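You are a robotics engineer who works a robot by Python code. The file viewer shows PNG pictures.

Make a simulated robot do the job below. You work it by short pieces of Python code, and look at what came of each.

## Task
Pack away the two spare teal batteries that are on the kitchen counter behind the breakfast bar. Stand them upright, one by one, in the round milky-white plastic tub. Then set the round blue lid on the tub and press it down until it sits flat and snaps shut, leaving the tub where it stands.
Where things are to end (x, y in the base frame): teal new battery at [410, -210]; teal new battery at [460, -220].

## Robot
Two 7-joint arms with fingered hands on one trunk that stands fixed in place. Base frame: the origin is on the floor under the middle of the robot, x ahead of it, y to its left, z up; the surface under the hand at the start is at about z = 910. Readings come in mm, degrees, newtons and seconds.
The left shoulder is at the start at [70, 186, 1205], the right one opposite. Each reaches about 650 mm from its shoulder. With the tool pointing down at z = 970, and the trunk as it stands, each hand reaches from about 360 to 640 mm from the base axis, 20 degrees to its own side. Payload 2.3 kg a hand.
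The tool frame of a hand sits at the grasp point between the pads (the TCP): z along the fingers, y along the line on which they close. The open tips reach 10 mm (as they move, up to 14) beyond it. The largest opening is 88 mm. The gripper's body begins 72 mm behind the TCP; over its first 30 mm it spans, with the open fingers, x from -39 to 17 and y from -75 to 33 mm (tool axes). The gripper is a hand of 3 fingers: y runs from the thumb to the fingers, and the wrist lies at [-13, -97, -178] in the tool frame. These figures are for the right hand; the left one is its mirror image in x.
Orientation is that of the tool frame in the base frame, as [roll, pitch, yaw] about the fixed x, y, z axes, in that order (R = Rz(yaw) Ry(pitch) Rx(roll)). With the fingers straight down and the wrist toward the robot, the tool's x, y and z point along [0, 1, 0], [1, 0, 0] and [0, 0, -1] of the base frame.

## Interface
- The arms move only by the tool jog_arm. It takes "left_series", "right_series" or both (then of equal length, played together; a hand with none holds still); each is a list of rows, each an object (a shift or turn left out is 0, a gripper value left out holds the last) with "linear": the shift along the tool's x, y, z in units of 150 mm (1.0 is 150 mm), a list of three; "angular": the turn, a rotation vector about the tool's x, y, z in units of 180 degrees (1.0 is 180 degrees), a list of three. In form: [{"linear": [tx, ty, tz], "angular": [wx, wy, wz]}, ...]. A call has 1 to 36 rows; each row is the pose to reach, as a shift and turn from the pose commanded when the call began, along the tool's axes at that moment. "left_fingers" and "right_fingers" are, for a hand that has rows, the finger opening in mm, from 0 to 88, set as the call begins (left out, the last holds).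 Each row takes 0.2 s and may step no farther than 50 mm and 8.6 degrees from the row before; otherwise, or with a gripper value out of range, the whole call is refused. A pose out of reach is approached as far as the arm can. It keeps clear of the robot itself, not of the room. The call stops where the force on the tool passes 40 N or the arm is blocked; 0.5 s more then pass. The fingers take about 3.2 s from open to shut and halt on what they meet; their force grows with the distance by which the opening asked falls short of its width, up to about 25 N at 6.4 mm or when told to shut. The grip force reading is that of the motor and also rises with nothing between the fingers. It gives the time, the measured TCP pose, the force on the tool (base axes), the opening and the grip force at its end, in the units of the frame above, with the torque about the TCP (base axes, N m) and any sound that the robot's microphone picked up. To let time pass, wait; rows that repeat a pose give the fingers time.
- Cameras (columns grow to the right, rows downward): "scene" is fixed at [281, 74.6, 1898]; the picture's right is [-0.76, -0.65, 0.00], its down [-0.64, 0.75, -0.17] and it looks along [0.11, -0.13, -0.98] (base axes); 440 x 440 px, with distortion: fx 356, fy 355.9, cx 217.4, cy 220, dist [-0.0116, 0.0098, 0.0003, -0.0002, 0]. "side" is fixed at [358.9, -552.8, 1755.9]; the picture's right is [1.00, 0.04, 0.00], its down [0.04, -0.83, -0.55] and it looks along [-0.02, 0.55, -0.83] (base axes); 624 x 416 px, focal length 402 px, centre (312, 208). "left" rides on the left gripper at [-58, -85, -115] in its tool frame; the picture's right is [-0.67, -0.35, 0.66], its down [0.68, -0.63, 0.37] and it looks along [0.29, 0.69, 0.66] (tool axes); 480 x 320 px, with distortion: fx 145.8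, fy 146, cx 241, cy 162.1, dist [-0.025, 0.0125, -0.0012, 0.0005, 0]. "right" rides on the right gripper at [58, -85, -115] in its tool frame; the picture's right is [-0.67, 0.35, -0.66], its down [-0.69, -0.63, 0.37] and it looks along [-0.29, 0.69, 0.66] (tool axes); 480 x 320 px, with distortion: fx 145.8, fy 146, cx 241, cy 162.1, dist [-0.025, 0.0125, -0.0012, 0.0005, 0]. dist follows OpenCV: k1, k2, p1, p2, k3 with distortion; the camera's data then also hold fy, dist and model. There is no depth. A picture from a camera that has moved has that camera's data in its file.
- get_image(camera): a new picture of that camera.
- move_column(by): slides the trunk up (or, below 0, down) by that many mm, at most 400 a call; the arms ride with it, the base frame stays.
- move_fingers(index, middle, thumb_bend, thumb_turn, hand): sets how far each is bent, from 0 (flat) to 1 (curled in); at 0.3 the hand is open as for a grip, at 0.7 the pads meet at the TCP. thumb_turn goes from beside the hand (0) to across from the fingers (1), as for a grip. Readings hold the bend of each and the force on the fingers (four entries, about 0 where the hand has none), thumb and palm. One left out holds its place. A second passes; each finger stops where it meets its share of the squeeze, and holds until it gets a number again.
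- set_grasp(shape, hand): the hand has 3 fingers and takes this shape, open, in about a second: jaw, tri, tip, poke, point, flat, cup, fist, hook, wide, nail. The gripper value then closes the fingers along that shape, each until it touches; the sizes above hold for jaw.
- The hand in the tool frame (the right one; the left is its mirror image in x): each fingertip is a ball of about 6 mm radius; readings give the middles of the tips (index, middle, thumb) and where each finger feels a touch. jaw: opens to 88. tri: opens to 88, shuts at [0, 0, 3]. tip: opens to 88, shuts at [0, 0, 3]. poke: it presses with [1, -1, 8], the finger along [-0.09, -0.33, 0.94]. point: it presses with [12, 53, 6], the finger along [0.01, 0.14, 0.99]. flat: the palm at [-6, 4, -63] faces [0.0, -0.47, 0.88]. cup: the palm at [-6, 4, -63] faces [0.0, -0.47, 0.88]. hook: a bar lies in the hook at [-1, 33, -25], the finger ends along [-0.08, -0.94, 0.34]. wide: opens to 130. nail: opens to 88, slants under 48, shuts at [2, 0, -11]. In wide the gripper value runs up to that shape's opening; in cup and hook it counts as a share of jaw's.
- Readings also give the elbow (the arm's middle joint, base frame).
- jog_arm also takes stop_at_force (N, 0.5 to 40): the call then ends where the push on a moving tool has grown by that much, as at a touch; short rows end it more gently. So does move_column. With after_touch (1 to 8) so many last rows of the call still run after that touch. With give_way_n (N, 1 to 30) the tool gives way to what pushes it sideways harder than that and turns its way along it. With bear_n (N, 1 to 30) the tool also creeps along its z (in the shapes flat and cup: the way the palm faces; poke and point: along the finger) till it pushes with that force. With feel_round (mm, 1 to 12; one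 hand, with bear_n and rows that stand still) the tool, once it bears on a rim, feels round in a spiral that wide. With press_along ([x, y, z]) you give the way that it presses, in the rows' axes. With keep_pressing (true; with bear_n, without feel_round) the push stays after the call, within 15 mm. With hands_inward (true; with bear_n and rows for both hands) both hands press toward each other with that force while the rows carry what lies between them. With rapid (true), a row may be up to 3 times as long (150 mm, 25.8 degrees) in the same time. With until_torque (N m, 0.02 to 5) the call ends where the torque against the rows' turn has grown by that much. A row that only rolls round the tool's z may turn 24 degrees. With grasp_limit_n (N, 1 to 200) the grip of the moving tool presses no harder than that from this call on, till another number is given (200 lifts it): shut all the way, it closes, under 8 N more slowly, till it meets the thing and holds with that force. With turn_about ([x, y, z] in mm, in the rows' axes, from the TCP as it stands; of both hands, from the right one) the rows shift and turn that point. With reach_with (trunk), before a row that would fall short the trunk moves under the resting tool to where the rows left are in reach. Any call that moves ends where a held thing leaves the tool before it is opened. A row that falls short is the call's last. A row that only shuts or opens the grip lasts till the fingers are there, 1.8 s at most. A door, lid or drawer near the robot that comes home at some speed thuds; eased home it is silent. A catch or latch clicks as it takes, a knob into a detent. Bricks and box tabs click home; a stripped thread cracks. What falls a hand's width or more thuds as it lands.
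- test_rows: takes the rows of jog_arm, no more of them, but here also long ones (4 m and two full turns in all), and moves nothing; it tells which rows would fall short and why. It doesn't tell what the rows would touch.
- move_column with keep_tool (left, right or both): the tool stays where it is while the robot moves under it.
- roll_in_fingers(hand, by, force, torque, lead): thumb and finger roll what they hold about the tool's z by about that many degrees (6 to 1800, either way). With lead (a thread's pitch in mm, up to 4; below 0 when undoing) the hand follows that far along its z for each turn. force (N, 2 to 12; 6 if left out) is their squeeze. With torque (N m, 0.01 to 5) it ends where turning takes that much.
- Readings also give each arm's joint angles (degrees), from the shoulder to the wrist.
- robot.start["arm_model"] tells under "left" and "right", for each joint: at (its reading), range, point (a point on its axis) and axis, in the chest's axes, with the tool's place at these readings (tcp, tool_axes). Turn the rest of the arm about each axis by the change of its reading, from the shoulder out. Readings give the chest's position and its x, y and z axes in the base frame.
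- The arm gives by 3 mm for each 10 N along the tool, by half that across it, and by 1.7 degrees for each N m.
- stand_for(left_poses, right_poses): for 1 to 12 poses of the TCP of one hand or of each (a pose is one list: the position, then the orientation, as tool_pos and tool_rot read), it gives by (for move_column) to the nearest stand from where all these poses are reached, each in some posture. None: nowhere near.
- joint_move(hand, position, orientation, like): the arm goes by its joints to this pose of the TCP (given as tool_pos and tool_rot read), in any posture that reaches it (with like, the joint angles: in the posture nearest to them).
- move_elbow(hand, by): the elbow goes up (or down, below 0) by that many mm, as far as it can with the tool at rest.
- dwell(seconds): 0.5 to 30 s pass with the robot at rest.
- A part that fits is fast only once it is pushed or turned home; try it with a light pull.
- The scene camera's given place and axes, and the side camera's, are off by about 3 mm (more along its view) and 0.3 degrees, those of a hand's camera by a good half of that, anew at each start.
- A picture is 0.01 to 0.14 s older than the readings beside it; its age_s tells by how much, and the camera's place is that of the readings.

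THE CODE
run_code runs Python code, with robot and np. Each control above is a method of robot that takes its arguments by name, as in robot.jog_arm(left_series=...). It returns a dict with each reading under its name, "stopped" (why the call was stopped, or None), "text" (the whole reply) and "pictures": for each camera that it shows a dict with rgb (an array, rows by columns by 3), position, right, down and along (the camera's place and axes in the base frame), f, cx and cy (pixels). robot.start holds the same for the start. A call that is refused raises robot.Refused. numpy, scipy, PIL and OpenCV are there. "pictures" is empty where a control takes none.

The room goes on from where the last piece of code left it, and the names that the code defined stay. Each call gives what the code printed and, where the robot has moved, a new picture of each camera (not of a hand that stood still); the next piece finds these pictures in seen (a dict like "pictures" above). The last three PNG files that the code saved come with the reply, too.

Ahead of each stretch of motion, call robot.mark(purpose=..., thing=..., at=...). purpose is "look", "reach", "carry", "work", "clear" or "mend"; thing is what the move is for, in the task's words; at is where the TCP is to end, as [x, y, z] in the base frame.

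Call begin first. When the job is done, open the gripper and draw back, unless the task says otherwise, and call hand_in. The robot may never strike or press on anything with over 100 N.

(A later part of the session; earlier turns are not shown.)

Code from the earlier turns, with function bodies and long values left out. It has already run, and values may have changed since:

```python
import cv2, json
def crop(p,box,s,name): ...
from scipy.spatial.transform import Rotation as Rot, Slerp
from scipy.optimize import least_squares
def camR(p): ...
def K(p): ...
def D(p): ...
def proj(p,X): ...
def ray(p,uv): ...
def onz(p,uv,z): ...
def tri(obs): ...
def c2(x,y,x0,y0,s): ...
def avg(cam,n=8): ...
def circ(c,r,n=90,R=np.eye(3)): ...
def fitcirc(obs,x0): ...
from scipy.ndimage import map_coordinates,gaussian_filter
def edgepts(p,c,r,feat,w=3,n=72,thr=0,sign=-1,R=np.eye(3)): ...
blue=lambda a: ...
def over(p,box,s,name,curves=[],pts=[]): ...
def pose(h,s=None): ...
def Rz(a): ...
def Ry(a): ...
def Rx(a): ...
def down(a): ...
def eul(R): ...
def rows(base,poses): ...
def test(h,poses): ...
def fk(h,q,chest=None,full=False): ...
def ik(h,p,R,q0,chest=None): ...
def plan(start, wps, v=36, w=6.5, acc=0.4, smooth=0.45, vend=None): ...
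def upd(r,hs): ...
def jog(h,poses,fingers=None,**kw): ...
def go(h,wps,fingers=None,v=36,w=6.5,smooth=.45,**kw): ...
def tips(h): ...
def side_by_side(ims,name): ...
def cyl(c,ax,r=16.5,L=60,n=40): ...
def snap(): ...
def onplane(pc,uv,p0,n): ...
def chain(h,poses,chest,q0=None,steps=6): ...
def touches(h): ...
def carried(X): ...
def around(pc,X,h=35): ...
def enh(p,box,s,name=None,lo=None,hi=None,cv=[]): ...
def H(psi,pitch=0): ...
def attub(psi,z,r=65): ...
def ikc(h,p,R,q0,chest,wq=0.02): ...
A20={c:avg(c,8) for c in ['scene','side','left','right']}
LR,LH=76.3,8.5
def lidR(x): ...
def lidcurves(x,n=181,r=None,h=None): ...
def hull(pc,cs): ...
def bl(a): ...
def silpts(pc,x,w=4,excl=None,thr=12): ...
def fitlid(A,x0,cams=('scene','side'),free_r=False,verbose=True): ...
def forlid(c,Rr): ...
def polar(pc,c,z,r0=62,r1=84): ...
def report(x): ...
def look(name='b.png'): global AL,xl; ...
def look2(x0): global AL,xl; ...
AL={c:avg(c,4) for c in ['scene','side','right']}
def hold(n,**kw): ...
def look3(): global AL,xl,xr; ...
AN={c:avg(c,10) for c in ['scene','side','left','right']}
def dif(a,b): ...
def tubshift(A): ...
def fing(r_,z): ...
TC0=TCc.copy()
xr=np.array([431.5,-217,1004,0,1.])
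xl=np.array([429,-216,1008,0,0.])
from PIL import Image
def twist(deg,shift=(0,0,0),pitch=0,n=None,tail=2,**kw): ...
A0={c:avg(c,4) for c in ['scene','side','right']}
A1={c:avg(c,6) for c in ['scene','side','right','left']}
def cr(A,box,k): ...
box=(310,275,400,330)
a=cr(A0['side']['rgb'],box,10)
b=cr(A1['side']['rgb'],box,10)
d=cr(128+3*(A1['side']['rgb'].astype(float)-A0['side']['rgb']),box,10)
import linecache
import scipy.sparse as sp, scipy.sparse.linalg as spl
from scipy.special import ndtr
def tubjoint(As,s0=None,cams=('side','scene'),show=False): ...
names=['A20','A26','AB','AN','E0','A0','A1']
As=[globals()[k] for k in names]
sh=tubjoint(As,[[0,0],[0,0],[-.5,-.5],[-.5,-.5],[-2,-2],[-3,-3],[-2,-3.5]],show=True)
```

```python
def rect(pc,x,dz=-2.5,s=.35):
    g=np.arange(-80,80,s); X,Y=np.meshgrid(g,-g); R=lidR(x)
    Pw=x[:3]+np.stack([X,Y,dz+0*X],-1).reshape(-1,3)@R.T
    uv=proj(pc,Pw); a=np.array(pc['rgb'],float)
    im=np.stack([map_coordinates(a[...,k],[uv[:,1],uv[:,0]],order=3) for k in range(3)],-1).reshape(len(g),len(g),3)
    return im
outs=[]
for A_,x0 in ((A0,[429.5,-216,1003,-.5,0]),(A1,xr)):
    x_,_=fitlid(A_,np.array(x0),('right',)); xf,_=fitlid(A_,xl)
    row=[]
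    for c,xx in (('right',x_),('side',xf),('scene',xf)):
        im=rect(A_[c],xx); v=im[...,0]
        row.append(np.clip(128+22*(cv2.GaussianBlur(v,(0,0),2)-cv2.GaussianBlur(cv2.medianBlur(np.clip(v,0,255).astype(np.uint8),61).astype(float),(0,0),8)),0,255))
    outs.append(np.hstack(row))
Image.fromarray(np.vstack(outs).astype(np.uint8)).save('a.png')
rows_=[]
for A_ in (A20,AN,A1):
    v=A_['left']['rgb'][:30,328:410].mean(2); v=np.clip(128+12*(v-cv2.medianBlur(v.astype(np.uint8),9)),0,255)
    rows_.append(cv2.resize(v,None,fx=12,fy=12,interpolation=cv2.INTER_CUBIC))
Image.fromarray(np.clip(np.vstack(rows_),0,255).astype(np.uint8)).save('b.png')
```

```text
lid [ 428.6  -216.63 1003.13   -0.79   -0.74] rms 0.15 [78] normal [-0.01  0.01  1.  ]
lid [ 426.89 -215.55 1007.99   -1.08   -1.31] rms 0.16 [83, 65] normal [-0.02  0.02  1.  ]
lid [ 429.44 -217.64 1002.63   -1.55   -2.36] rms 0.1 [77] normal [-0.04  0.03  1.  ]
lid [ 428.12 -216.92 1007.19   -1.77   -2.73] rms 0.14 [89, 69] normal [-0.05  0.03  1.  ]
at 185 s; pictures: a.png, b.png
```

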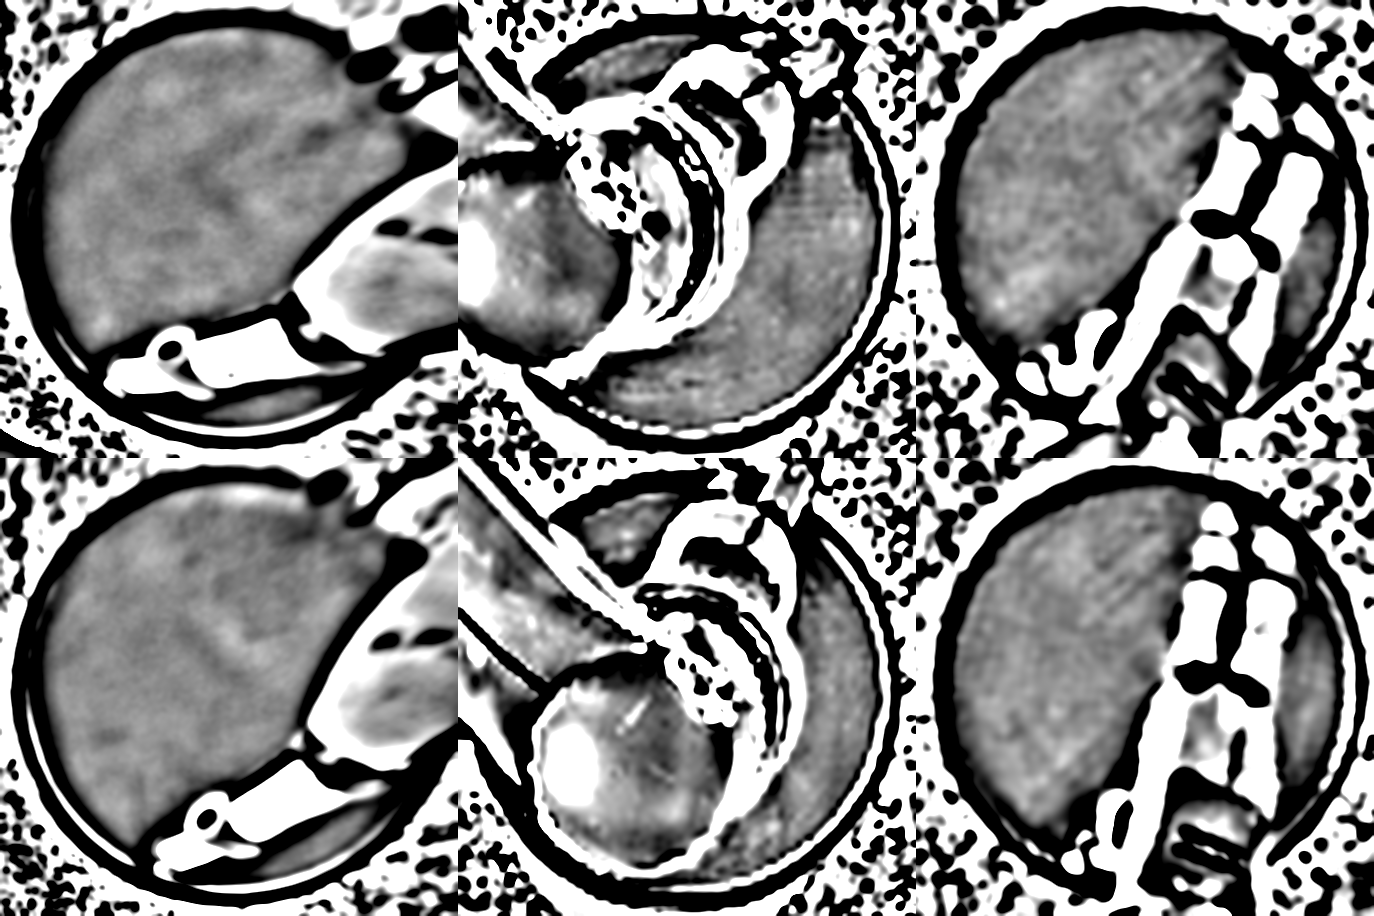

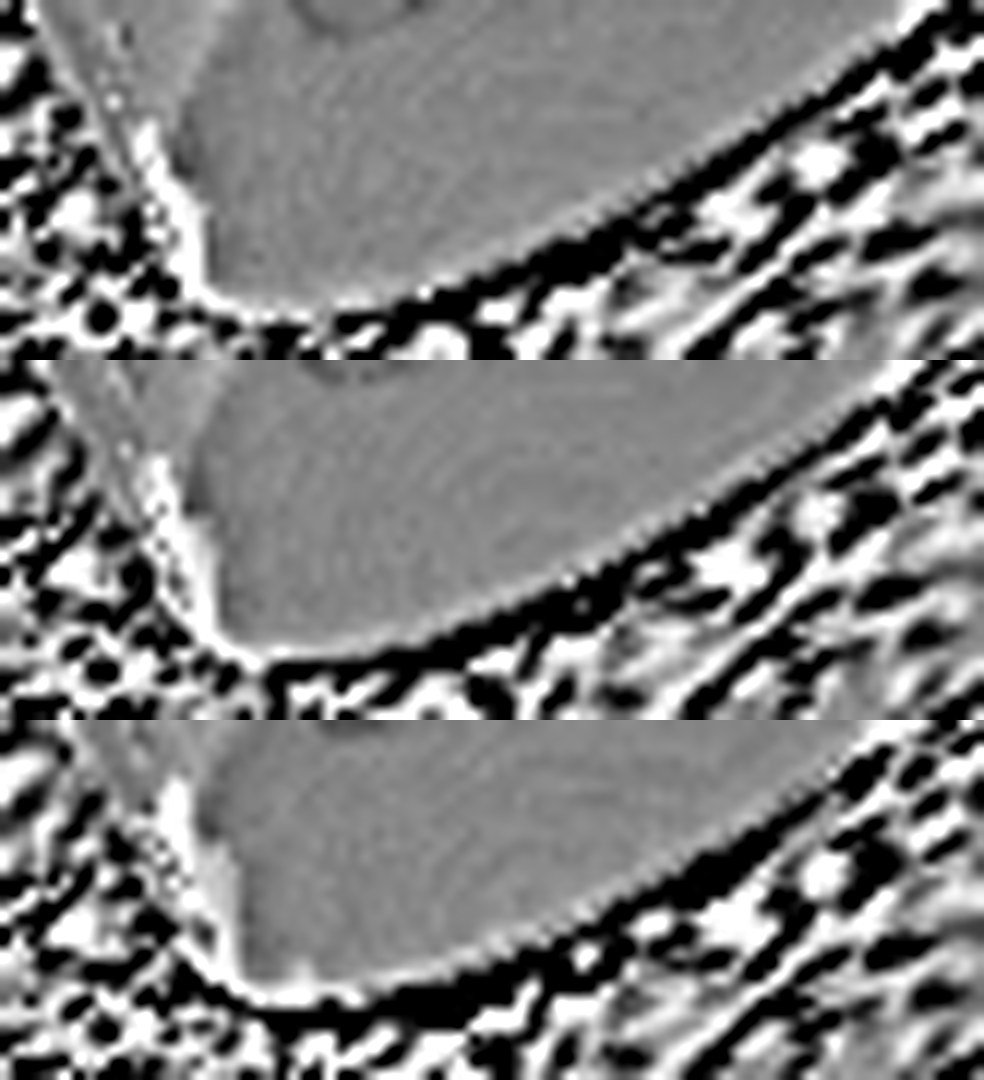

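```python
HIST=[]
def rec(nm):
    HIST.append((nm,AL,xr.copy(),xl.copy()))
    f=lambda x:(np.hypot(x[3],x[4]).round(1),int(np.degrees(np.arctan2(-x[3],x[4]))%360))
    print('==>',nm,'dip right',f(xr),'fixed',f(xl),'z',xr[2].round(1),xl[2].round(1),'touch',touches('right'))
for i in range(3):
    r=twist(-5.5,(0.35,-0.2,0),0,n=4,tail=0,bear_n=4,keep_pressing=True)
    look3(); rec('back%d'%i)
    if xl[2]<1005.5: break
```

```text
t 185.8 stopped: None chest [4.8, 0.0, 1046.6] {'right_still pressing with': 4, 'right_touch': [None, [-12.5, 67.6, 0.6], [0.2, -63.3, -0.8]], "right joints allow a turn about the tool's z of": [20.0, -40.0]}
  right {'tool_pos': [430.6, -219.9, 1006.0], 'tool_rot': [178.2, 0.3, 150.7], 'force': [-0.1, -0.2, 5.1], 'wrist_torque': [0.0, -0.05, 0.16], 'grip_width': 113.1, 'grip_force': 0.0, 'finger forces': [0.0, 2.5, 0.0, 0.0, 2.2, 0.1], 'fingertips': [[4.8, 62.4, -6.4], [-8.8, 64.1, -4.7], [-1.2, -62.6, -5.6]], 'bend': [0.21, 0.21, 0.0, 1.0], 'joint angles': [140.9, -6.2, -45.3, 79.8, -110.9, 87.8, 69.3]}
lid [ 430.65 -218.15 1002.99   -1.57   -2.26] rms 0.12 [76] normal [-0.04  0.03  1.  ]
tilt -0.7 roll 2.7 lateral -3.2 far r,z 77.0 995.5 near r,z -76.2 993.5
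lid [ 428.07 -216.85 1007.07   -1.64   -3.29] rms 0.13 [89, 68] normal [-0.06  0.03  1.  ]
tilt -1.5 roll 3.4 lateral -0.7 far r,z 76.0 1000.5 near r,z -77.2 996.6
==> back0 dip right (np.float64(2.7), 145) fixed (np.float64(3.7), 153) z 1003.0 1007.1 touch [None, array([ 474.57, -167.07, 1007.59]), array([ 399.46, -275.  , 1004.81])]
t 187.1 stopped: None chest [3.7, -0.5, 1046.6] {'right_still pressing with': 4, 'right_touch': [None, [-12.6, 66.7, 1.1], [1.1, -64.1, -0.7]], "right joints allow a turn about the tool's z of": [20.0, -50.0]}
  right {'tool_pos': [431.0, -220.2, 1006.0], 'tool_rot': [178.1, 0.2, 145.3], 'force': [-0.2, 0.7, 3.7], 'wrist_torque': [-0.02, -0.05, 0.06], 'grip_width': 114.3, 'grip_force': 0.0, 'finger forces': [0.0, 1.6, 0.0, 0.0, 1.3, 0.0], 'fingertips': [[4.8, 62.4, -6.4], [-9.9, 63.4, -5.4], [0.8, -64.7, -6.0]], 'bend': [0.21, 0.22, 0.0, 1.0], 'joint angles': [142.2, -8.1, -46.2, 83.8, -109.1, 85.1, 71.7]}
lid [ 430.18 -218.54 1002.78   -1.35   -2.27] rms 0.1 [76] normal [-0.04  0.02  1.  ]
tilt -0.9 roll 2.5 lateral -3.2 far r,z 76.4 995.4 near r,z -76.8 993.1
lid [ 428.07 -216.67 1007.12   -1.46   -3.19] rms 0.13 [88, 63] normal [-0.06  0.03  1.  ]
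tilt -1.5 roll 3.2 lateral -0.5 far r,z 76.1 1000.6 near r,z -77.1 996.6
==> back1 dip right (np.float64(2.6), 149) fixed (np.float64(3.5), 155) z 1002.8 1007.1 touch [None, array([ 479.33, -172.53, 1007.16]), array([ 393.62, -272.27, 1004.57])]
t 188.5 stopped: None chest [4.6, 0.5, 1046.8] {'right_still pressing with': 4, 'right_touch': [None, [-12.2, 67.4, 1.6], [-0.1, -63.5, -1.2]], "right joints allow a turn about the tool's z of": [10.0, -50.0]}
  right {'tool_pos': [430.9, -220.1, 1006.1], 'tool_rot': [178.1, -0.1, 139.9], 'force': [-1.0, -0.1, 4.5], 'wrist_torque': [0.02, -0.03, 0.12], 'grip_width': 113.0, 'grip_force': 0.0, 'finger forces': [0.0, 2.7, 0.1, 0.0, 2.1, 0.0], 'fingertips': [[4.8, 62.4, -6.4], [-9.0, 64.1, -5.3], [-0.6, -63.3, -6.4]], 'bend': [0.21, 0.21, 0.0, 1.0], 'joint angles': [143.1, -10.2, -47.0, 87.2, -107.1, 82.3, 74.5]}
lid [ 430.24 -218.37 1001.91   -1.     -1.44] rms 0.12 [78] normal [-0.03  0.02  1.  ]
tilt -0.5 roll 1.7 lateral -3.0 far r,z 76.5 994.0 near r,z -76.7 992.8
lid [ 428.23 -216.46 1007.51   -1.25   -2.3 ] rms 0.15 [85, 65] normal [-0.04  0.02  1.  ]
tilt -1.0 roll 2.4 lateral -0.3 far r,z 76.3 1000.3 near r,z -76.9 997.7
==> back2 dip right (np.float64(1.7), 145) fixed (np.float64(2.6), 151) z 1001.9 1007.5 touch [None, array([ 483.66, -176.39, 1006.71]), array([ 390.07, -268.74, 1005.19])]
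at 188 s; pictures: scene, right, side, c.png
```

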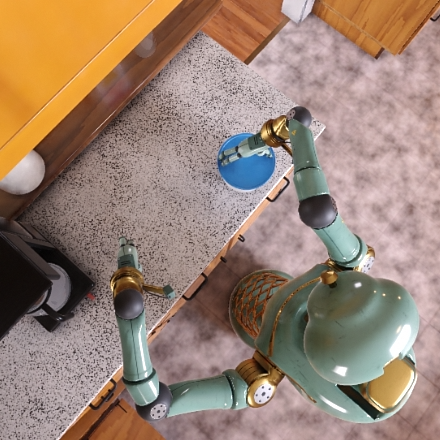

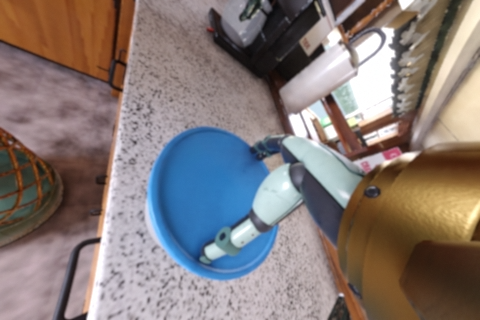

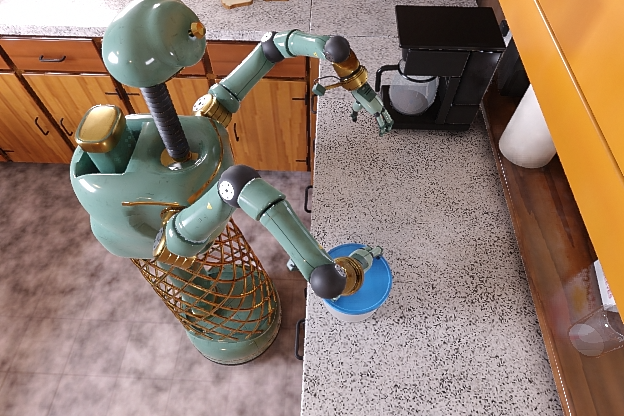

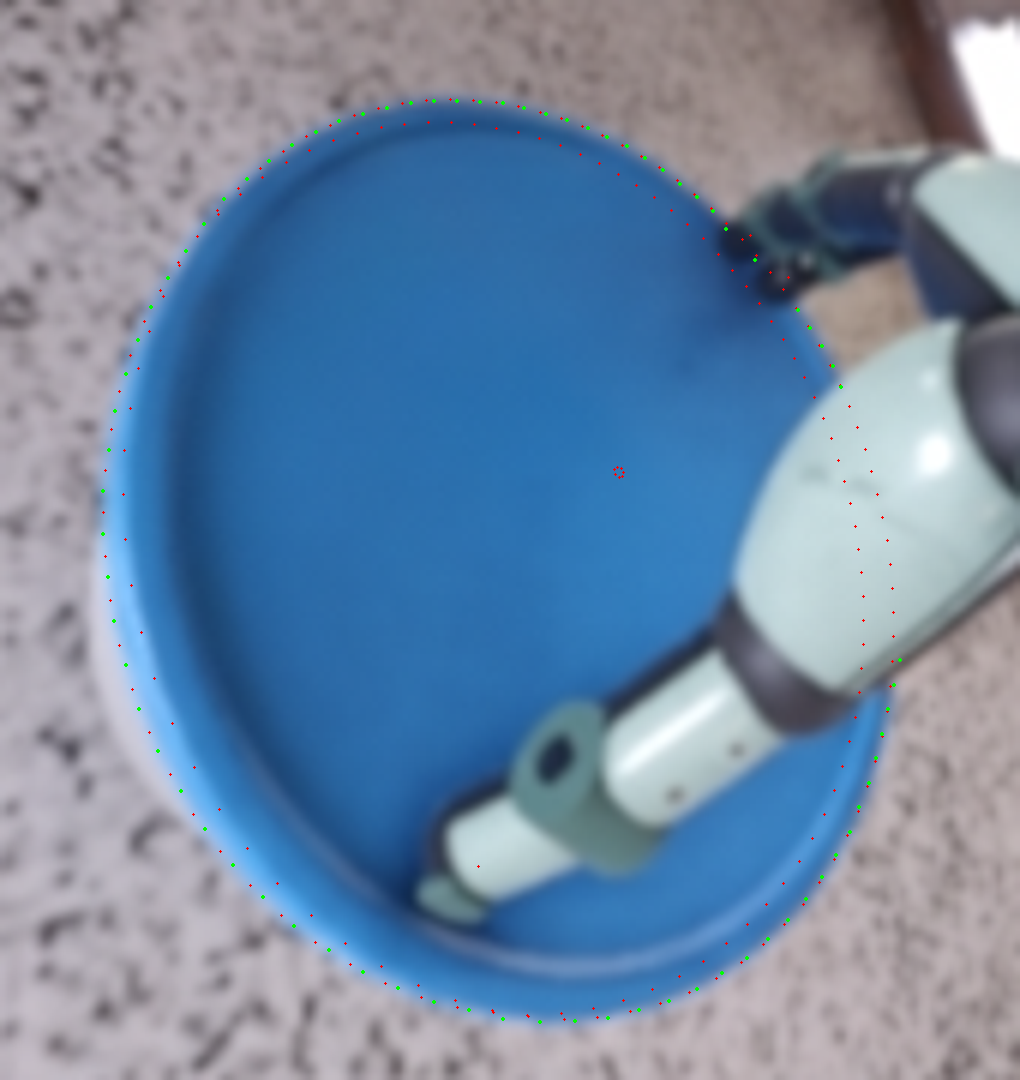

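```python
B1={c:avg(c,10) for c in ['scene','side','right','left']}
rows_=[]
ref=A1['left']['rgb'].mean(2).astype(np.float32)
msk=np.zeros(ref.shape,np.uint8); msk[28:80,290:460]=1; msk[3:30,290:330]=1; msk[8:30,405:460]=1
for A_ in (A20,AN,A1,B1):
    Wm=np.eye(3,dtype=np.float32); g_=A_['left']['rgb'].mean(2).astype(np.float32)
    try:
        _,Wm=cv2.findTransformECC(ref,g_,Wm,cv2.MOTION_HOMOGRAPHY,(3,100,1e-6),msk,5)
    except Exception as e: print('fail')
    a=cv2.warpPerspective(A_['left']['rgb'].astype(np.float32),Wm,(480,320),flags=cv2.INTER_CUBIC|cv2.WARP_INVERSE_MAP,borderMode=cv2.BORDER_REPLICATE)
    v=a[:30,328:410]; v=np.clip(128+7*(v-v[8:14,25:45].mean((0,1))),0,255)
    rows_.append(cv2.resize(v,None,fx=11,fy=11,interpolation=cv2.INTER_CUBIC))
Image.fromarray(np.clip(np.vstack(rows_),0,255).astype(np.uint8)).save('b.png')
names=['A20','AB','AN','E0','A0','A1','B1']; As=[globals()[k] for k in names]
sh=tubjoint(As,[[0,0],[0,0],[-.9,-1],[-1.7,-2.7],[-2.6,-2.5],[-1,-3.8],[-1,-3.8]])
for nm,A_,s_ in zip(names,As,sh):
    if nm in('A20','A26'): print(nm,s_); continue
    x_,_=fitlid(A_,np.r_[TC0[:2]+s_,1008,0,0],verbose=False); cb=x_[:3]-LH*lidR(x_)[:,2]
    print(nm,s_,'lid',x_,'offset',(cb[:2]-TC0[:2]-s_).round(2))
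```

```text
A20 [0. 0.]
AB [ 0.14 -0.07] lid [ 431.46 -213.51 1007.49   -0.06    0.28] offset [0.38 0.26]
AN [-0.77 -0.94] lid [ 430.27 -213.94 1008.3    -1.03    0.61] offset [0.05 0.54]
E0 [-1.59 -2.6 ] lid [ 428.84 -215.58 1008.24   -0.45    0.17] offset [-0.49  0.65]
A0 [-2.49 -2.38] lid [ 426.92 -215.55 1007.91   -1.02   -1.29] offset [-1.3   0.38]
A1 [-0.86 -3.68] lid [ 428.14 -216.92 1007.15   -1.72   -2.7 ] offset [-1.51  0.2 ]
B1 [-0.68 -3.48] lid [ 428.23 -216.47 1007.63   -1.28   -2.32] offset [-1.65  0.52]
at 188 s; pictures: b.png
```

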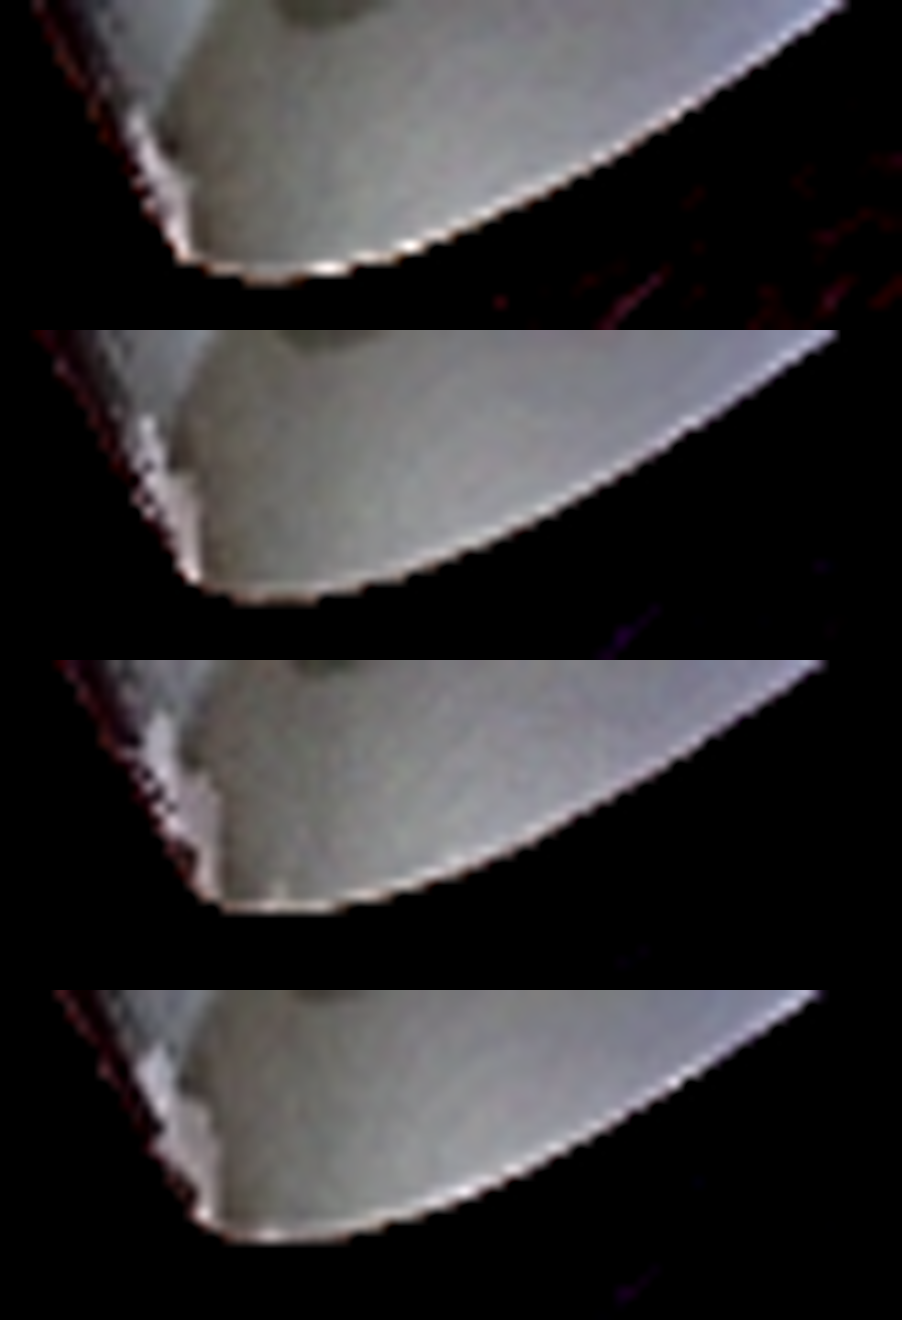

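```python
pc=A1['left']; print(pc['position'])
c=np.array([430,-217.4,913])
for a in (-8,0,8,16):
    print(a,[((proj(pc,c+Rz(a)@np.array(b))[0]-[328,0]+.5)*11).round() for b in ([29,-7,0],[-20,4,0])])
print(((proj(pc,circ([430,-217.4,911],62,13))-[328,0]+.5)*11).round())
```

```text
[ 356.   149.6 1153.7]
-8 [array([ 472., -163.]), array([ 953., -400.])]
0 [array([ 453., -132.]), array([ 971., -430.])]
8 [array([ 440., -103.]), array([ 984., -456.])]
16 [array([431., -77.]), array([ 992., -479.])]
[[  190.    86.]
 [  200.   214.]
 [  334.   246.]
 [  599.   150.]
 [  990.  -116.]
 [ 1457.  -562.]
 [ 1801. -1044.]
 [ 1746. -1242.]
 [ 1344. -1062.]
 [  884.  -721.]
 [  526.  -390.]
 [  297.  -118.]
 [  190.    86.]]
at 188 s; pictures: none, as the robot has not moved
```

```python
CH=np.array([429.3,-219.3,0]); u330=np.array([np.cos(np.radians(332)),np.sin(np.radians(332)),0])
tgt=CH+u330*19
robot.mark(purpose='mend',thing='round blue lid',at=[round(tgt[0]),round(tgt[1]),1005])
p,R=pose('right'); Rq=down(64)@Rx(-1.4)
W=[(p+[0,0,5],R),(tgt+[0,0,1013],Rq),(tgt+[0,0,1008.5],Rq)]
r=jog('right',plan(pose('right'),W,v=8,w=4.5,smooth=.3),fingers=110)
r=hold(7,bear_n=4,keep_pressing=True)
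look3(); rec('level')
```

```text
t 190.1 stopped: stopped in row 5 (right hand): the held thing left the tool; the commanded pose is now the measured one chest [4.2, 1.1, 1047.4] {"right joints allow a turn about the tool's z of": [30.0, -30.0], 'stopped in row 5 (right hand)': 'the held thing left the tool; the commanded pose is now the measured one'}
  right {'tool_pos': [442.9, -227.4, 1011.0], 'tool_rot': [178.3, 0.1, 150.3], 'force': [-0.3, 0.8, 0.9], 'wrist_torque': [-0.01, -0.02, -0.01], 'grip_width': 111.9, 'grip_force': 0.1, 'finger forces': [0.1, 0.0, 0.1, 0.0, 0.2, 0.0], 'fingertips': [[4.8, 59.8, -3.8], [-9.2, 60.8, -2.2], [0.5, -62.1, -5.4]], 'bend': [0.23, 0.23, 0.0, 1.0], 'joint angles': [138.7, -3.9, -45.9, 73.2, -111.1, 89.3, 72.9]}
t 192.0 stopped: None chest [3.8, 1.0, 1047.5] {'left_mean force': [0.01, -0.06, 0.1], 'right_mean force': [0.17, -0.39, 2.95], 'right_still pressing with': 4, 'right_touch': [None, [-9.9, 63.6, 3.6], [-0.2, -62.0, 0.1]], "right joints allow a turn about the tool's z of": [30.0, -30.0]}
  right {'tool_pos': [443.8, -226.9, 1008.1], 'tool_rot': [178.6, 0.2, 150.3], 'force': [0.1, -0.5, 5.3], 'wrist_torque': [-0.06, -0.01, -0.04], 'grip_width': 110.0, 'grip_force': 0.0, 'finger forces': [0.0, 2.0, 0.0, 0.1, 3.0, 0.0], 'fingertips': [[4.8, 59.8, -3.8], [-9.2, 60.8, -2.2], [0.5, -62.1, -5.4]], 'bend': [0.23, 0.23, 0.0, 1.0], 'joint angles': [138.2, -4.0, -45.8, 73.5, -110.8, 88.8, 72.5]}
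lid [ 431.71 -219.37 1003.96   -0.37    0.26] rms 0.17 [79] normal [0.   0.01 1.  ]
tilt 0.4 roll 0.1 lateral -4.4 far r,z 76.9 994.9 near r,z -76.3 996.0
lid [ 428.56 -217.3  1008.38   -0.87   -1.33] rms 0.13 [75, 70] normal [-0.02  0.02  1.  ]
tilt -0.5 roll 1.5 lateral -1.0 far r,z 75.9 1000.5 near r,z -77.3 999.3
==> level dip right (np.float64(0.5), 55) fixed (np.float64(1.6), 147) z 1004.0 1008.4 touch [None, array([ 483.95, -176.5 , 1006.09]), array([ 413.27, -280.84, 1006.49])]
at 192 s; pictures: scene, right, side, c.png
```

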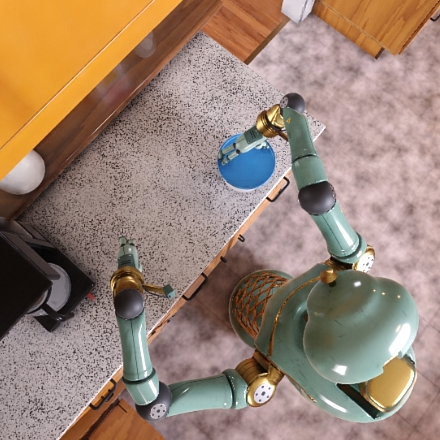

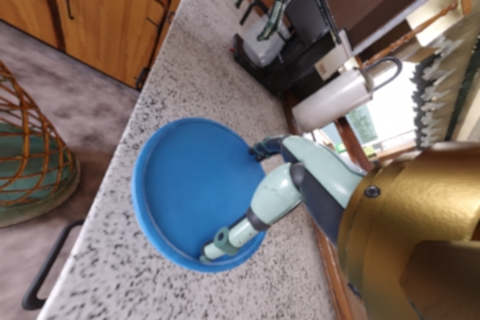

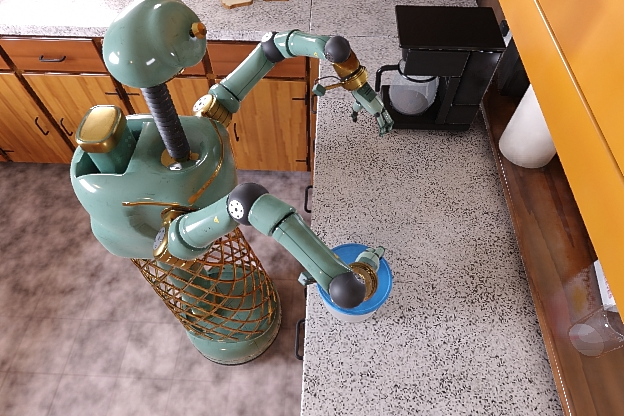

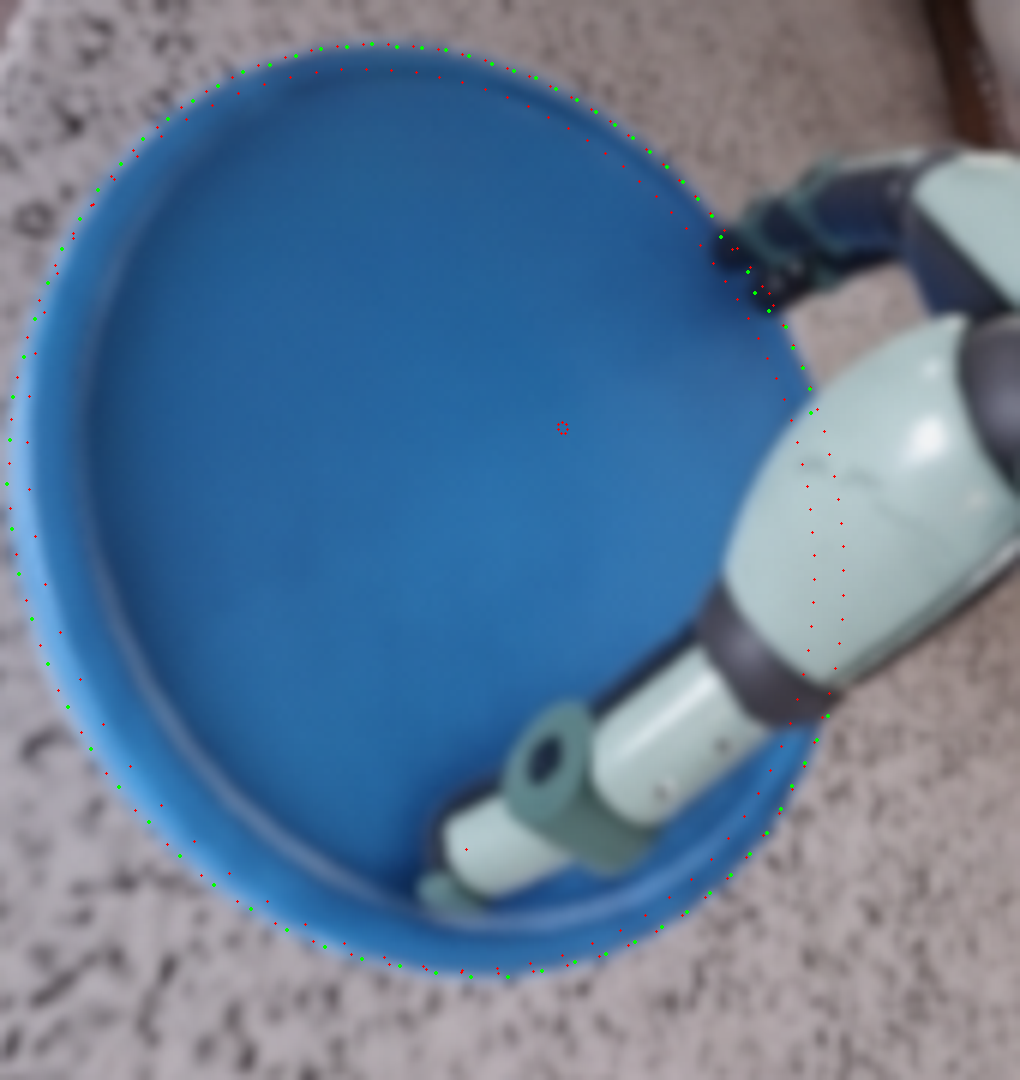

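```python
CH=np.array([429.8,-219.6,1006])
def about(): 
    p,R=pose('right'); return (R.T@(CH-p)).tolist()
def inhand():
    p,R=pose('right'); cp=AL['right']['position']; xs=cp+(xr[:3]-cp)*(1003.3-cp[2])/(xr[2]-cp[2]); return (R.T@(xs-p)).round(2)
print(inhand())
for i in range(2):
    r=twist(5,u330*.5,0,n=4,tail=0,bear_n=4,keep_pressing=True,turn_about=about())
    look3(); rec('lev%d'%i); print('in hand',inhand())
    if xl[2]<1005.5: break
As=[A20,AN,A0,B1]+[h[1] for h in HIST[-3:]]
sh=tubjoint(As,[[0,0],[-.9,-1],[-2.6,-2.5]]+[[-.7,-3.5]]*4)
for s_,h in zip(sh[4:],HIST[-3:]):
    cb=h[3][:3]-LH*lidR(h[3])[:,2]; print(h[0],s_,'offset',(cb[:2]-TC0[:2]-s_).round(2))
```

```text
[14.    0.94  4.78]
t 193.2 stopped: None chest [4.9, 0.3, 1046.3] {'right_still pressing with': 4, 'right_touch': [None, [-9.9, 63.8, 3.0], [0.8, -61.6, 0.6]], "right joints allow a turn about the tool's z of": [30.0, -30.0]}
  right {'tool_pos': [442.4, -225.6, 1007.8], 'tool_rot': [178.6, 0.2, 154.9], 'force': [-0.4, -0.5, 4.5], 'wrist_torque': [-0.09, 0.03, -0.13], 'grip_width': 110.2, 'grip_force': 0.0, 'finger forces': [0.0, 1.2, 0.0, 0.0, 2.8, 0.1], 'fingertips': [[4.8, 59.8, -3.8], [-9.3, 61.4, -2.7], [1.9, -61.6, -5.8]], 'bend': [0.23, 0.23, 0.0, 1.0], 'joint angles': [136.7, -2.3, -45.0, 69.3, -112.2, 91.5, 70.9]}
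lid [ 431.15 -218.07 1004.3    -0.48   -0.05] rms 0.17 [76] normal [-0.    0.01  1.  ]
tilt 0.3 roll 0.4 lateral -3.1 far r,z 77.3 995.4 near r,z -75.9 996.2
lid [ 428.97 -217.49 1008.19   -0.69   -0.7 ] rms 0.15 [78, 69] normal [-0.01  0.01  1.  ]
tilt -0.1 roll 1.0 lateral -1.4 far r,z 76.1 999.8 near r,z -77.1 999.6
==> lev0 dip right (np.float64(0.5), 96) fixed (np.float64(1.0), 135) z 1004.3 1008.2 touch [None, array([ 478.46, -171.98, 1006.39]), array([ 415.57, -281.02, 1005.69])]
in hand [13.01  2.72  4.52]
t 194.5 stopped: None chest [4.9, 0.3, 1046.2] {'right_still pressing with': 4, 'right_touch': [None, None, [-0.3, -61.3, 0.5]], "right joints allow a turn about the tool's z of": [40.0, -20.0]}
  right {'tool_pos': [444.1, -223.3, 1008.3], 'tool_rot': [178.7, 0.3, 160.3], 'force': [-2.0, -0.7, 2.1], 'wrist_torque': [-0.16, 0.05, -0.11], 'grip_width': 110.1, 'grip_force': 0.0, 'finger forces': [0.0, 0.1, 0.0, 0.0, 2.8, 0.0], 'fingertips': [[4.8, 59.8, -3.8], [-9.0, 60.5, -3.8], [-0.1, -61.2, -4.9]], 'bend': [0.23, 0.23, 0.0, 1.0], 'joint angles': [134.7, -0.6, -44.1, 64.0, -113.5, 94.6, 69.5]}
lid [ 431.21 -217.79 1003.64   -0.4     0.51] rms 0.12 [75] normal [0.01 0.01 1.  ]
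tilt 0.6 roll -0.0 lateral -2.9 far r,z 77.5 994.3 near r,z -75.7 996.0
lid [ 429.64 -218.08 1008.12   -0.23   -0.4 ] rms 0.16 [79, 69] normal [-0.01  0.    1.  ]
tilt -0.2 roll 0.4 lateral -2.2 far r,z 76.2 999.8 near r,z -77.0 999.4
==> lev1 dip right (np.float64(0.6), 38) fixed (np.float64(0.5), 150) z 1003.6 1008.1 touch [None, None, array([ 423.74, -281.09, 1006.41])]
in hand [13.89  0.99  4.95]
level [-0.5  -3.67] offset [-1.64 -0.06]
lev0 [-0.36 -3.77] offset [-1.47 -0.12]
lev1 [ 0.2  -4.37] offset [-1.4  -0.04]
at 195 s; pictures: scene, right, side, c.png
```

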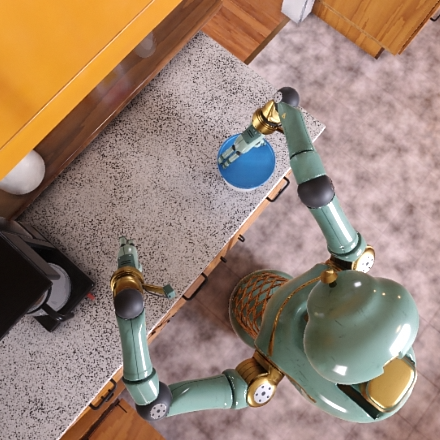

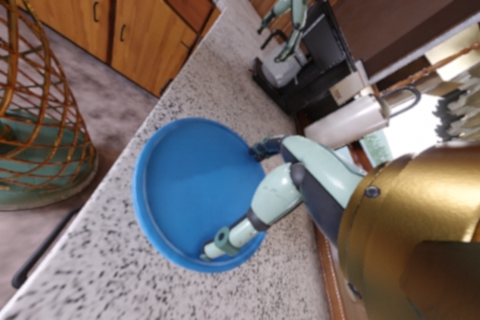

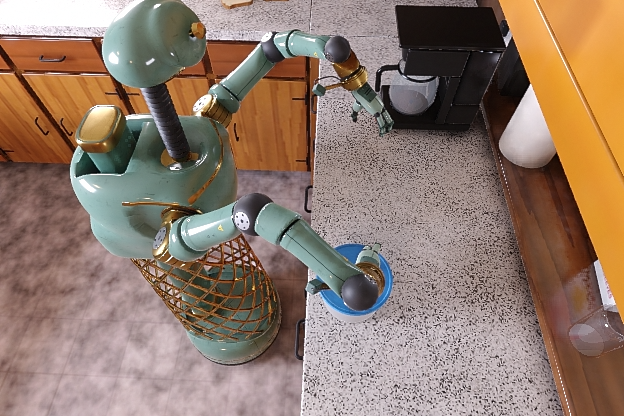

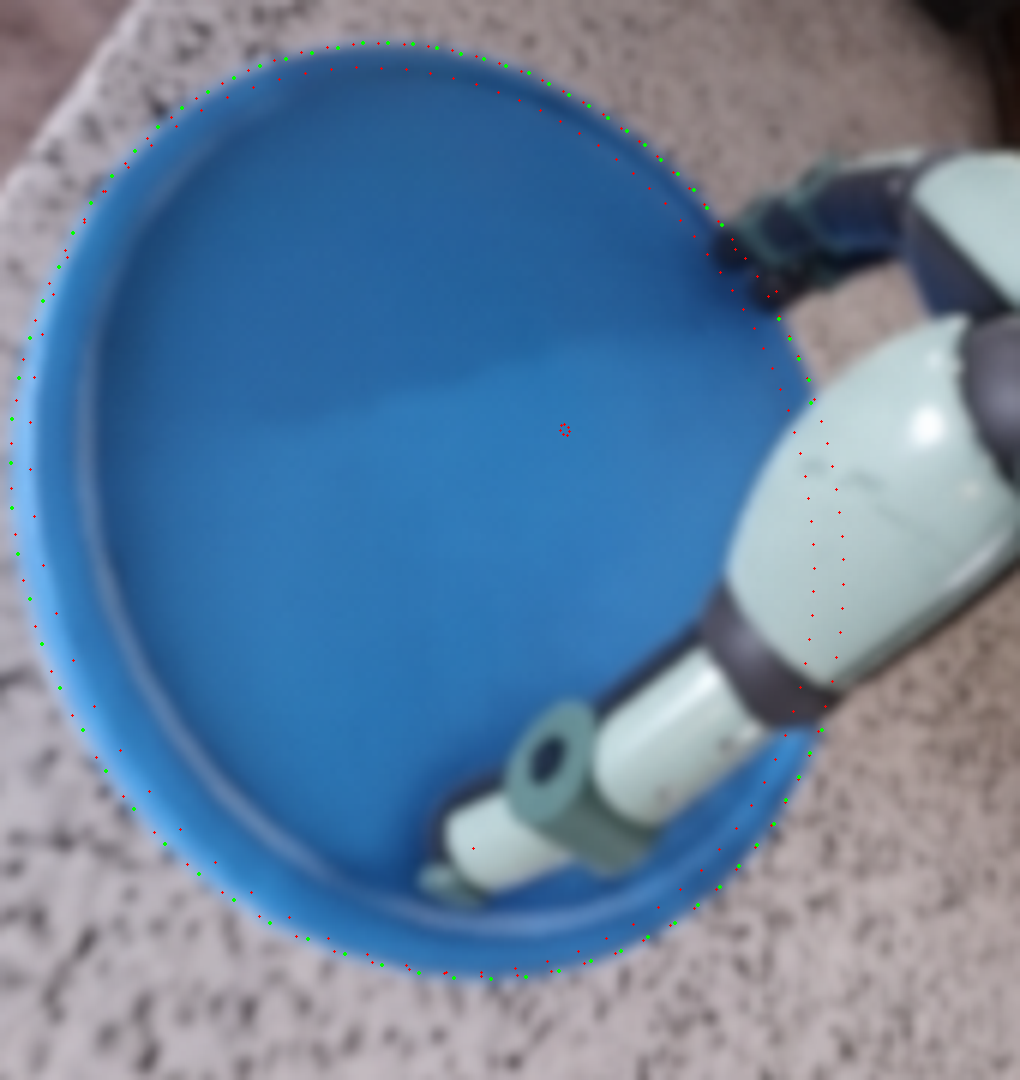

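```python
def u(a): return np.array([np.cos(np.radians(a)),np.sin(np.radians(a)),0])
CT=np.array([431.5,-220.3,0])   # tub centre in hand readings
Rq=down(66); fi=np.array([5.2,26,3.4]); fm=np.array([-9.4,26,3.4])
pre=CT+u(342)*91+[0,0,1006.3]-Rq@fi
back=CT+u(160)*98+[0,0,998.5]-Rq@fm
p,R=pose('right')
W=[(p+[1,0,12],R),(pre+[0,0,14],Rq),(pre,Rq)]
ps=plan(pose('right'),W,v=13,w=4,smooth=.3)
t=test('right',ps+[(pre+[0,0,20],Rq),(back+[0,0,25],Rq),(back,Rq)]); print(t,pre,back,len(ps))
```

```text
right hand would fall short: row 6, 7, 8, 9, 10, 11, 12 (row 6: the arm is stretched; short by 7.0 mm and 0.0 degrees; another posture of the arm reaches the last pose; with reach_with the robot looks for a place from which the rows are in reach)
right fingertips at the last pose, as now bent (base frame): [[340.0, -151.0, 1004.0], [353.0, -155.0, 1003.0], [296.0, -263.0, 1005.0]] [ 512.22 -274.29 1009.7 ] [ 320.25 -206.71 1001.9 ] 11
at 195 s; pictures: scene, side
```

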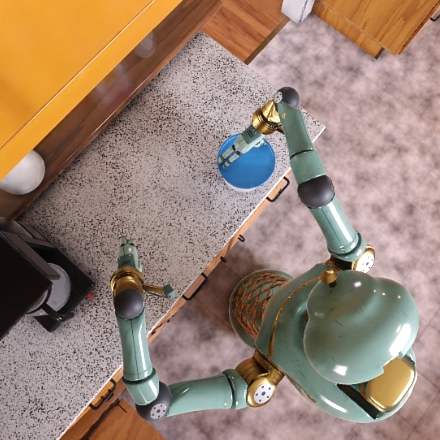

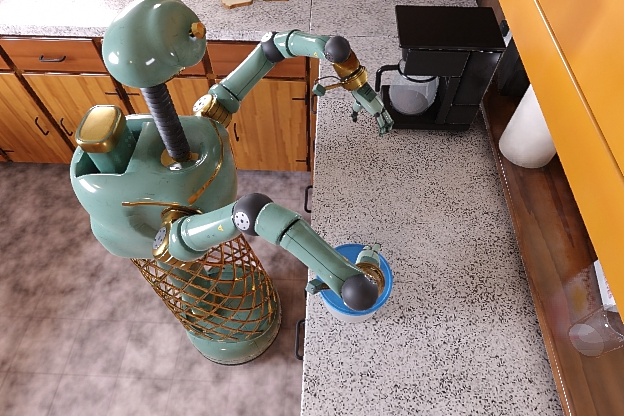

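```python
Rq=down(56); fi=np.array([5.3,31,3.4]); fm=np.array([-9.4,31,3.4])
pre=CT+u(342)*91+[0,0,1006.3]-Rq@fi
back=CT+u(160)*98+[0,0,998.5]-Rq@fm
p,R=pose('right')
W=[(p+[2,-1,15],R),(pre+[2,-1,16],Rq),(pre,Rq)]
ps=plan(pose('right'),W,v=11,w=4,smooth=.3)
t=test('right',ps+[(pre+[0,0,20],Rq),(back+[0,0,25],Rq),(back,Rq)]); print(t,pre,back,len(ps))
if t.startswith('every'):
    robot.mark(purpose='mend',thing='round blue lid',at=pre.round().tolist())
    r=jog('right',ps,fingers=50)
    print(tips('right')); look3(); rec('free')
```

```text
right hand would fall short: row 9, 10, 11, 12, 13, 14 (row 9: the arm is stretched; short by 11.0 mm and 2.0 degrees; another posture of the arm reaches the last pose; with reach_with the robot looks for a place from which the rows are in reach)
right fingertips at the last pose, as now bent (base frame): [[344.0, -155.0, 1004.0], [356.0, -162.0, 1003.0], [280.0, -259.0, 1005.0]] [ 505.11 -277.08 1009.7 ] [ 314.28 -207.23 1001.9 ] 13
at 195 s; pictures: scene, side
```

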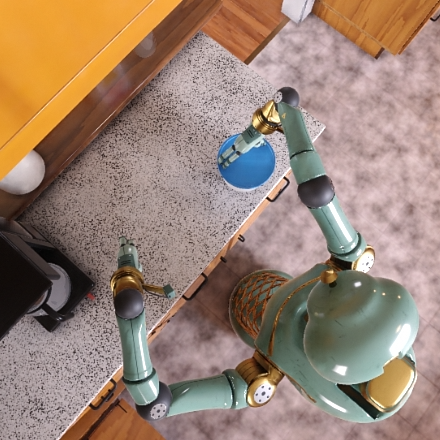

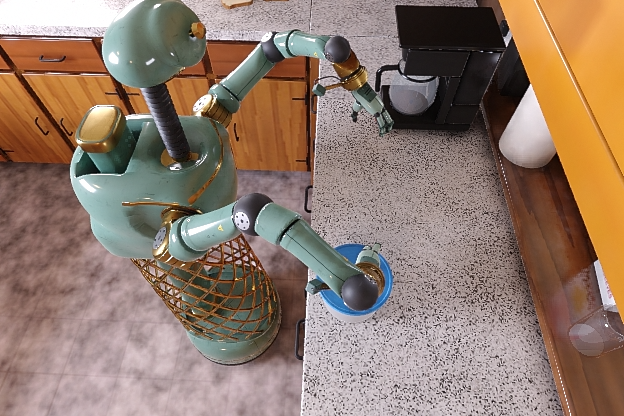

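```python
print([(j['range']) for j in robot.start['arm_model']['right']['joints']] if 'joints' in robot.start['arm_model']['right'] else robot.start['arm_model']['right'].keys())
for a in (45,56,66,72):
  for lean in (0,6,12):
    Rq=Rot.from_rotvec(np.radians(lean)*u(250)).as_matrix()@down(a)
    pre=CT+u(342)*91+[0,0,1006.3]-Rq@fi
    W=[(p+[2,-1,15],R),(pre+[2,-1,16],Rq),(pre,Rq)]
    ps=plan(pose('right'),W,v=11,w=4,smooth=.3)
    print(a,lean,(pre+Rq@[-13,-97,-178]).round(),test('right',ps).split('\n')[0][:150])
```

```text
dict_keys(['at', 'range', 'point', 'axis', 'slides', 'tcp', 'tool_axes'])
45 0 [ 440. -352. 1188.] every row is in reach
45 6 [ 423. -345. 1183.] every row is in reach
45 12 [ 406. -339. 1176.] every row is in reach
56 0 [ 462. -365. 1188.] right hand would fall short: row 9, 10, 11, 12, 13 (row 9: the arm is stretched; short by 11.0 mm and 2.0 degrees; the last pose is in reach with the 
56 6 [ 444. -358. 1185.] every row is in reach
56 12 [ 426. -352. 1181.] every row is in reach
66 0 [ 483. -373. 1188.] right hand would fall short: row 7, 8, 9, 10, 11, 12, 13 (row 7: the arm is stretched; short by 7.0 mm and 0.0 degrees; no clear posture reaches the l
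66 6 [ 465. -366. 1188.] right hand would fall short: row 8, 9, 10, 11, 12, 13 (row 8: the arm is stretched; short by 4.0 mm and 0.0 degrees; the last pose is in reach with th
66 12 [ 447. -360. 1186.] every row is in reach
72 0 [ 496. -376. 1188.] right hand would fall short: row 7, 8, 9, 10, 11, 12, 13, 14 (row 7: the arm is stretched; short by 8.0 mm and 0.0 degrees; no clear posture reaches t
72 6 [ 478. -369. 1189.] right hand would fall short: row 8, 9, 10, 11, 12, 13, 14 (row 8: the arm is stretched; short by 9.0 mm and 0.0 degrees; no clear posture reaches the 
72 12 [ 460. -363. 1188.] right hand would fall short: row 9, 10, 11, 12, 13 (row 9: the arm is stretched; short by 9.0 mm and 1.0 degrees; the last pose is in reach with the t
at 195 s; pictures: scene, side
```

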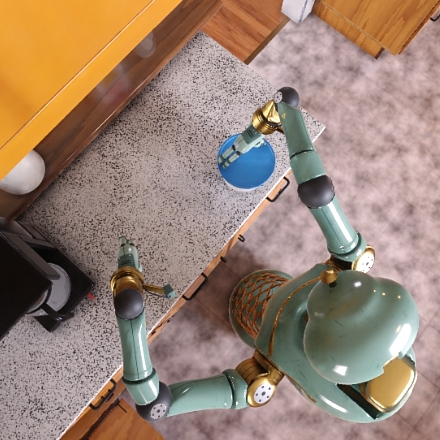

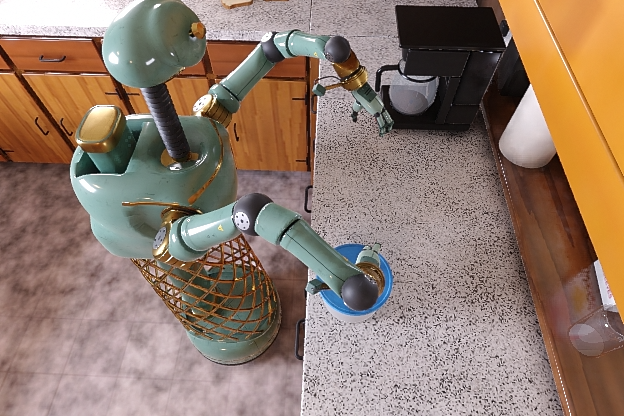

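```python
Rq=Rot.from_rotvec(np.radians(5)*u(250)).as_matrix()@down(52); fi=np.array([5.3,33.7,3.4]); fm=np.array([-9.4,33.7,3.4])
pre=CT+u(342)*91+[0,0,1006.3]-Rq@fi
p,R=pose('right')
W=[(p+[2,-1,15],R),(pre+[2,-1,16],Rq),(pre,Rq)]
ps=plan(pose('right'),W,v=11,w=4,smooth=.3)
t=test('right',ps); print(t,pre,len(ps))
if t.startswith('every'):
    robot.mark(purpose='mend',thing='round blue lid',at=pre.round().tolist())
    r=jog('right',ps,fingers=56)
    print(tips('right')); look3(); rec('free')
    over(AL['right'],(90,90,300,290),5,'c.png',lidcurves(xr,90)+[tips('right')])
    side_by_side([over(AL[c],around(AL[c],[450,-225,1000],52),6,None,[],proj(AL[c],tips('right'))) for c in ('side','scene')],'b.png')
```

```text
every row is in reach
right fingertips at the last pose, as now bent (base frame): [[534.0, -228.0, 1013.0], [546.0, -236.0, 1013.0], [464.0, -327.0, 1010.0]] [ 501.22 -278.15 1009.22] 13
t 198.0 stopped: None chest [5.6, 0.1, 1045.9] {"right joints allow a turn about the tool's z of": [50.0, 0.0]}
  right {'tool_pos': [500.8, -280.6, 1006.6], 'tool_rot': [178.1, 4.5, 142.1], 'force': [0.0, 0.2, 0.2], 'wrist_torque': [-0.02, 0.02, 0.01], 'grip_width': 54.9, 'grip_force': 0.1, 'finger forces': [0.0, 0.0, 0.0, 0.1, 0.0, 0.0], 'fingertips': [[4.6, 33.7, 3.0], [-8.9, 33.9, 3.8], [-0.4, -33.4, 3.7]], 'bend': [0.44, 0.45, 0.46, 1.0], 'joint angles': [127.1, 8.3, -47.7, 46.2, -108.6, 86.1, 85.6]}
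[[ 518.05 -251.22 1004.36]
 [ 528.86 -259.34 1004.63]
 [ 480.98 -307.32 1001.84]]
lid [ 432.3  -219.39 1003.62   -0.14   -0.26] rms 0.11 [79] normal [-0.  0.  1.]
tilt -0.1 roll 0.3 lateral -4.9 far r,z 77.4 995.3 near r,z -75.8 995.0
lid [ 429.86 -218.65 1006.9     1.31    0.11] rms 0.12 [83, 43] normal [ 0.   -0.02  1.  ]
tilt -0.8 roll -1.1 lateral -2.5 far r,z 76.1 999.4 near r,z -77.1 997.4
==> free dip right (np.float64(0.3), 151) fixed (np.float64(1.3), 274) z 1003.6 1006.9 touch []
at 198 s; pictures: scene, right, side, c.png, b.png
```

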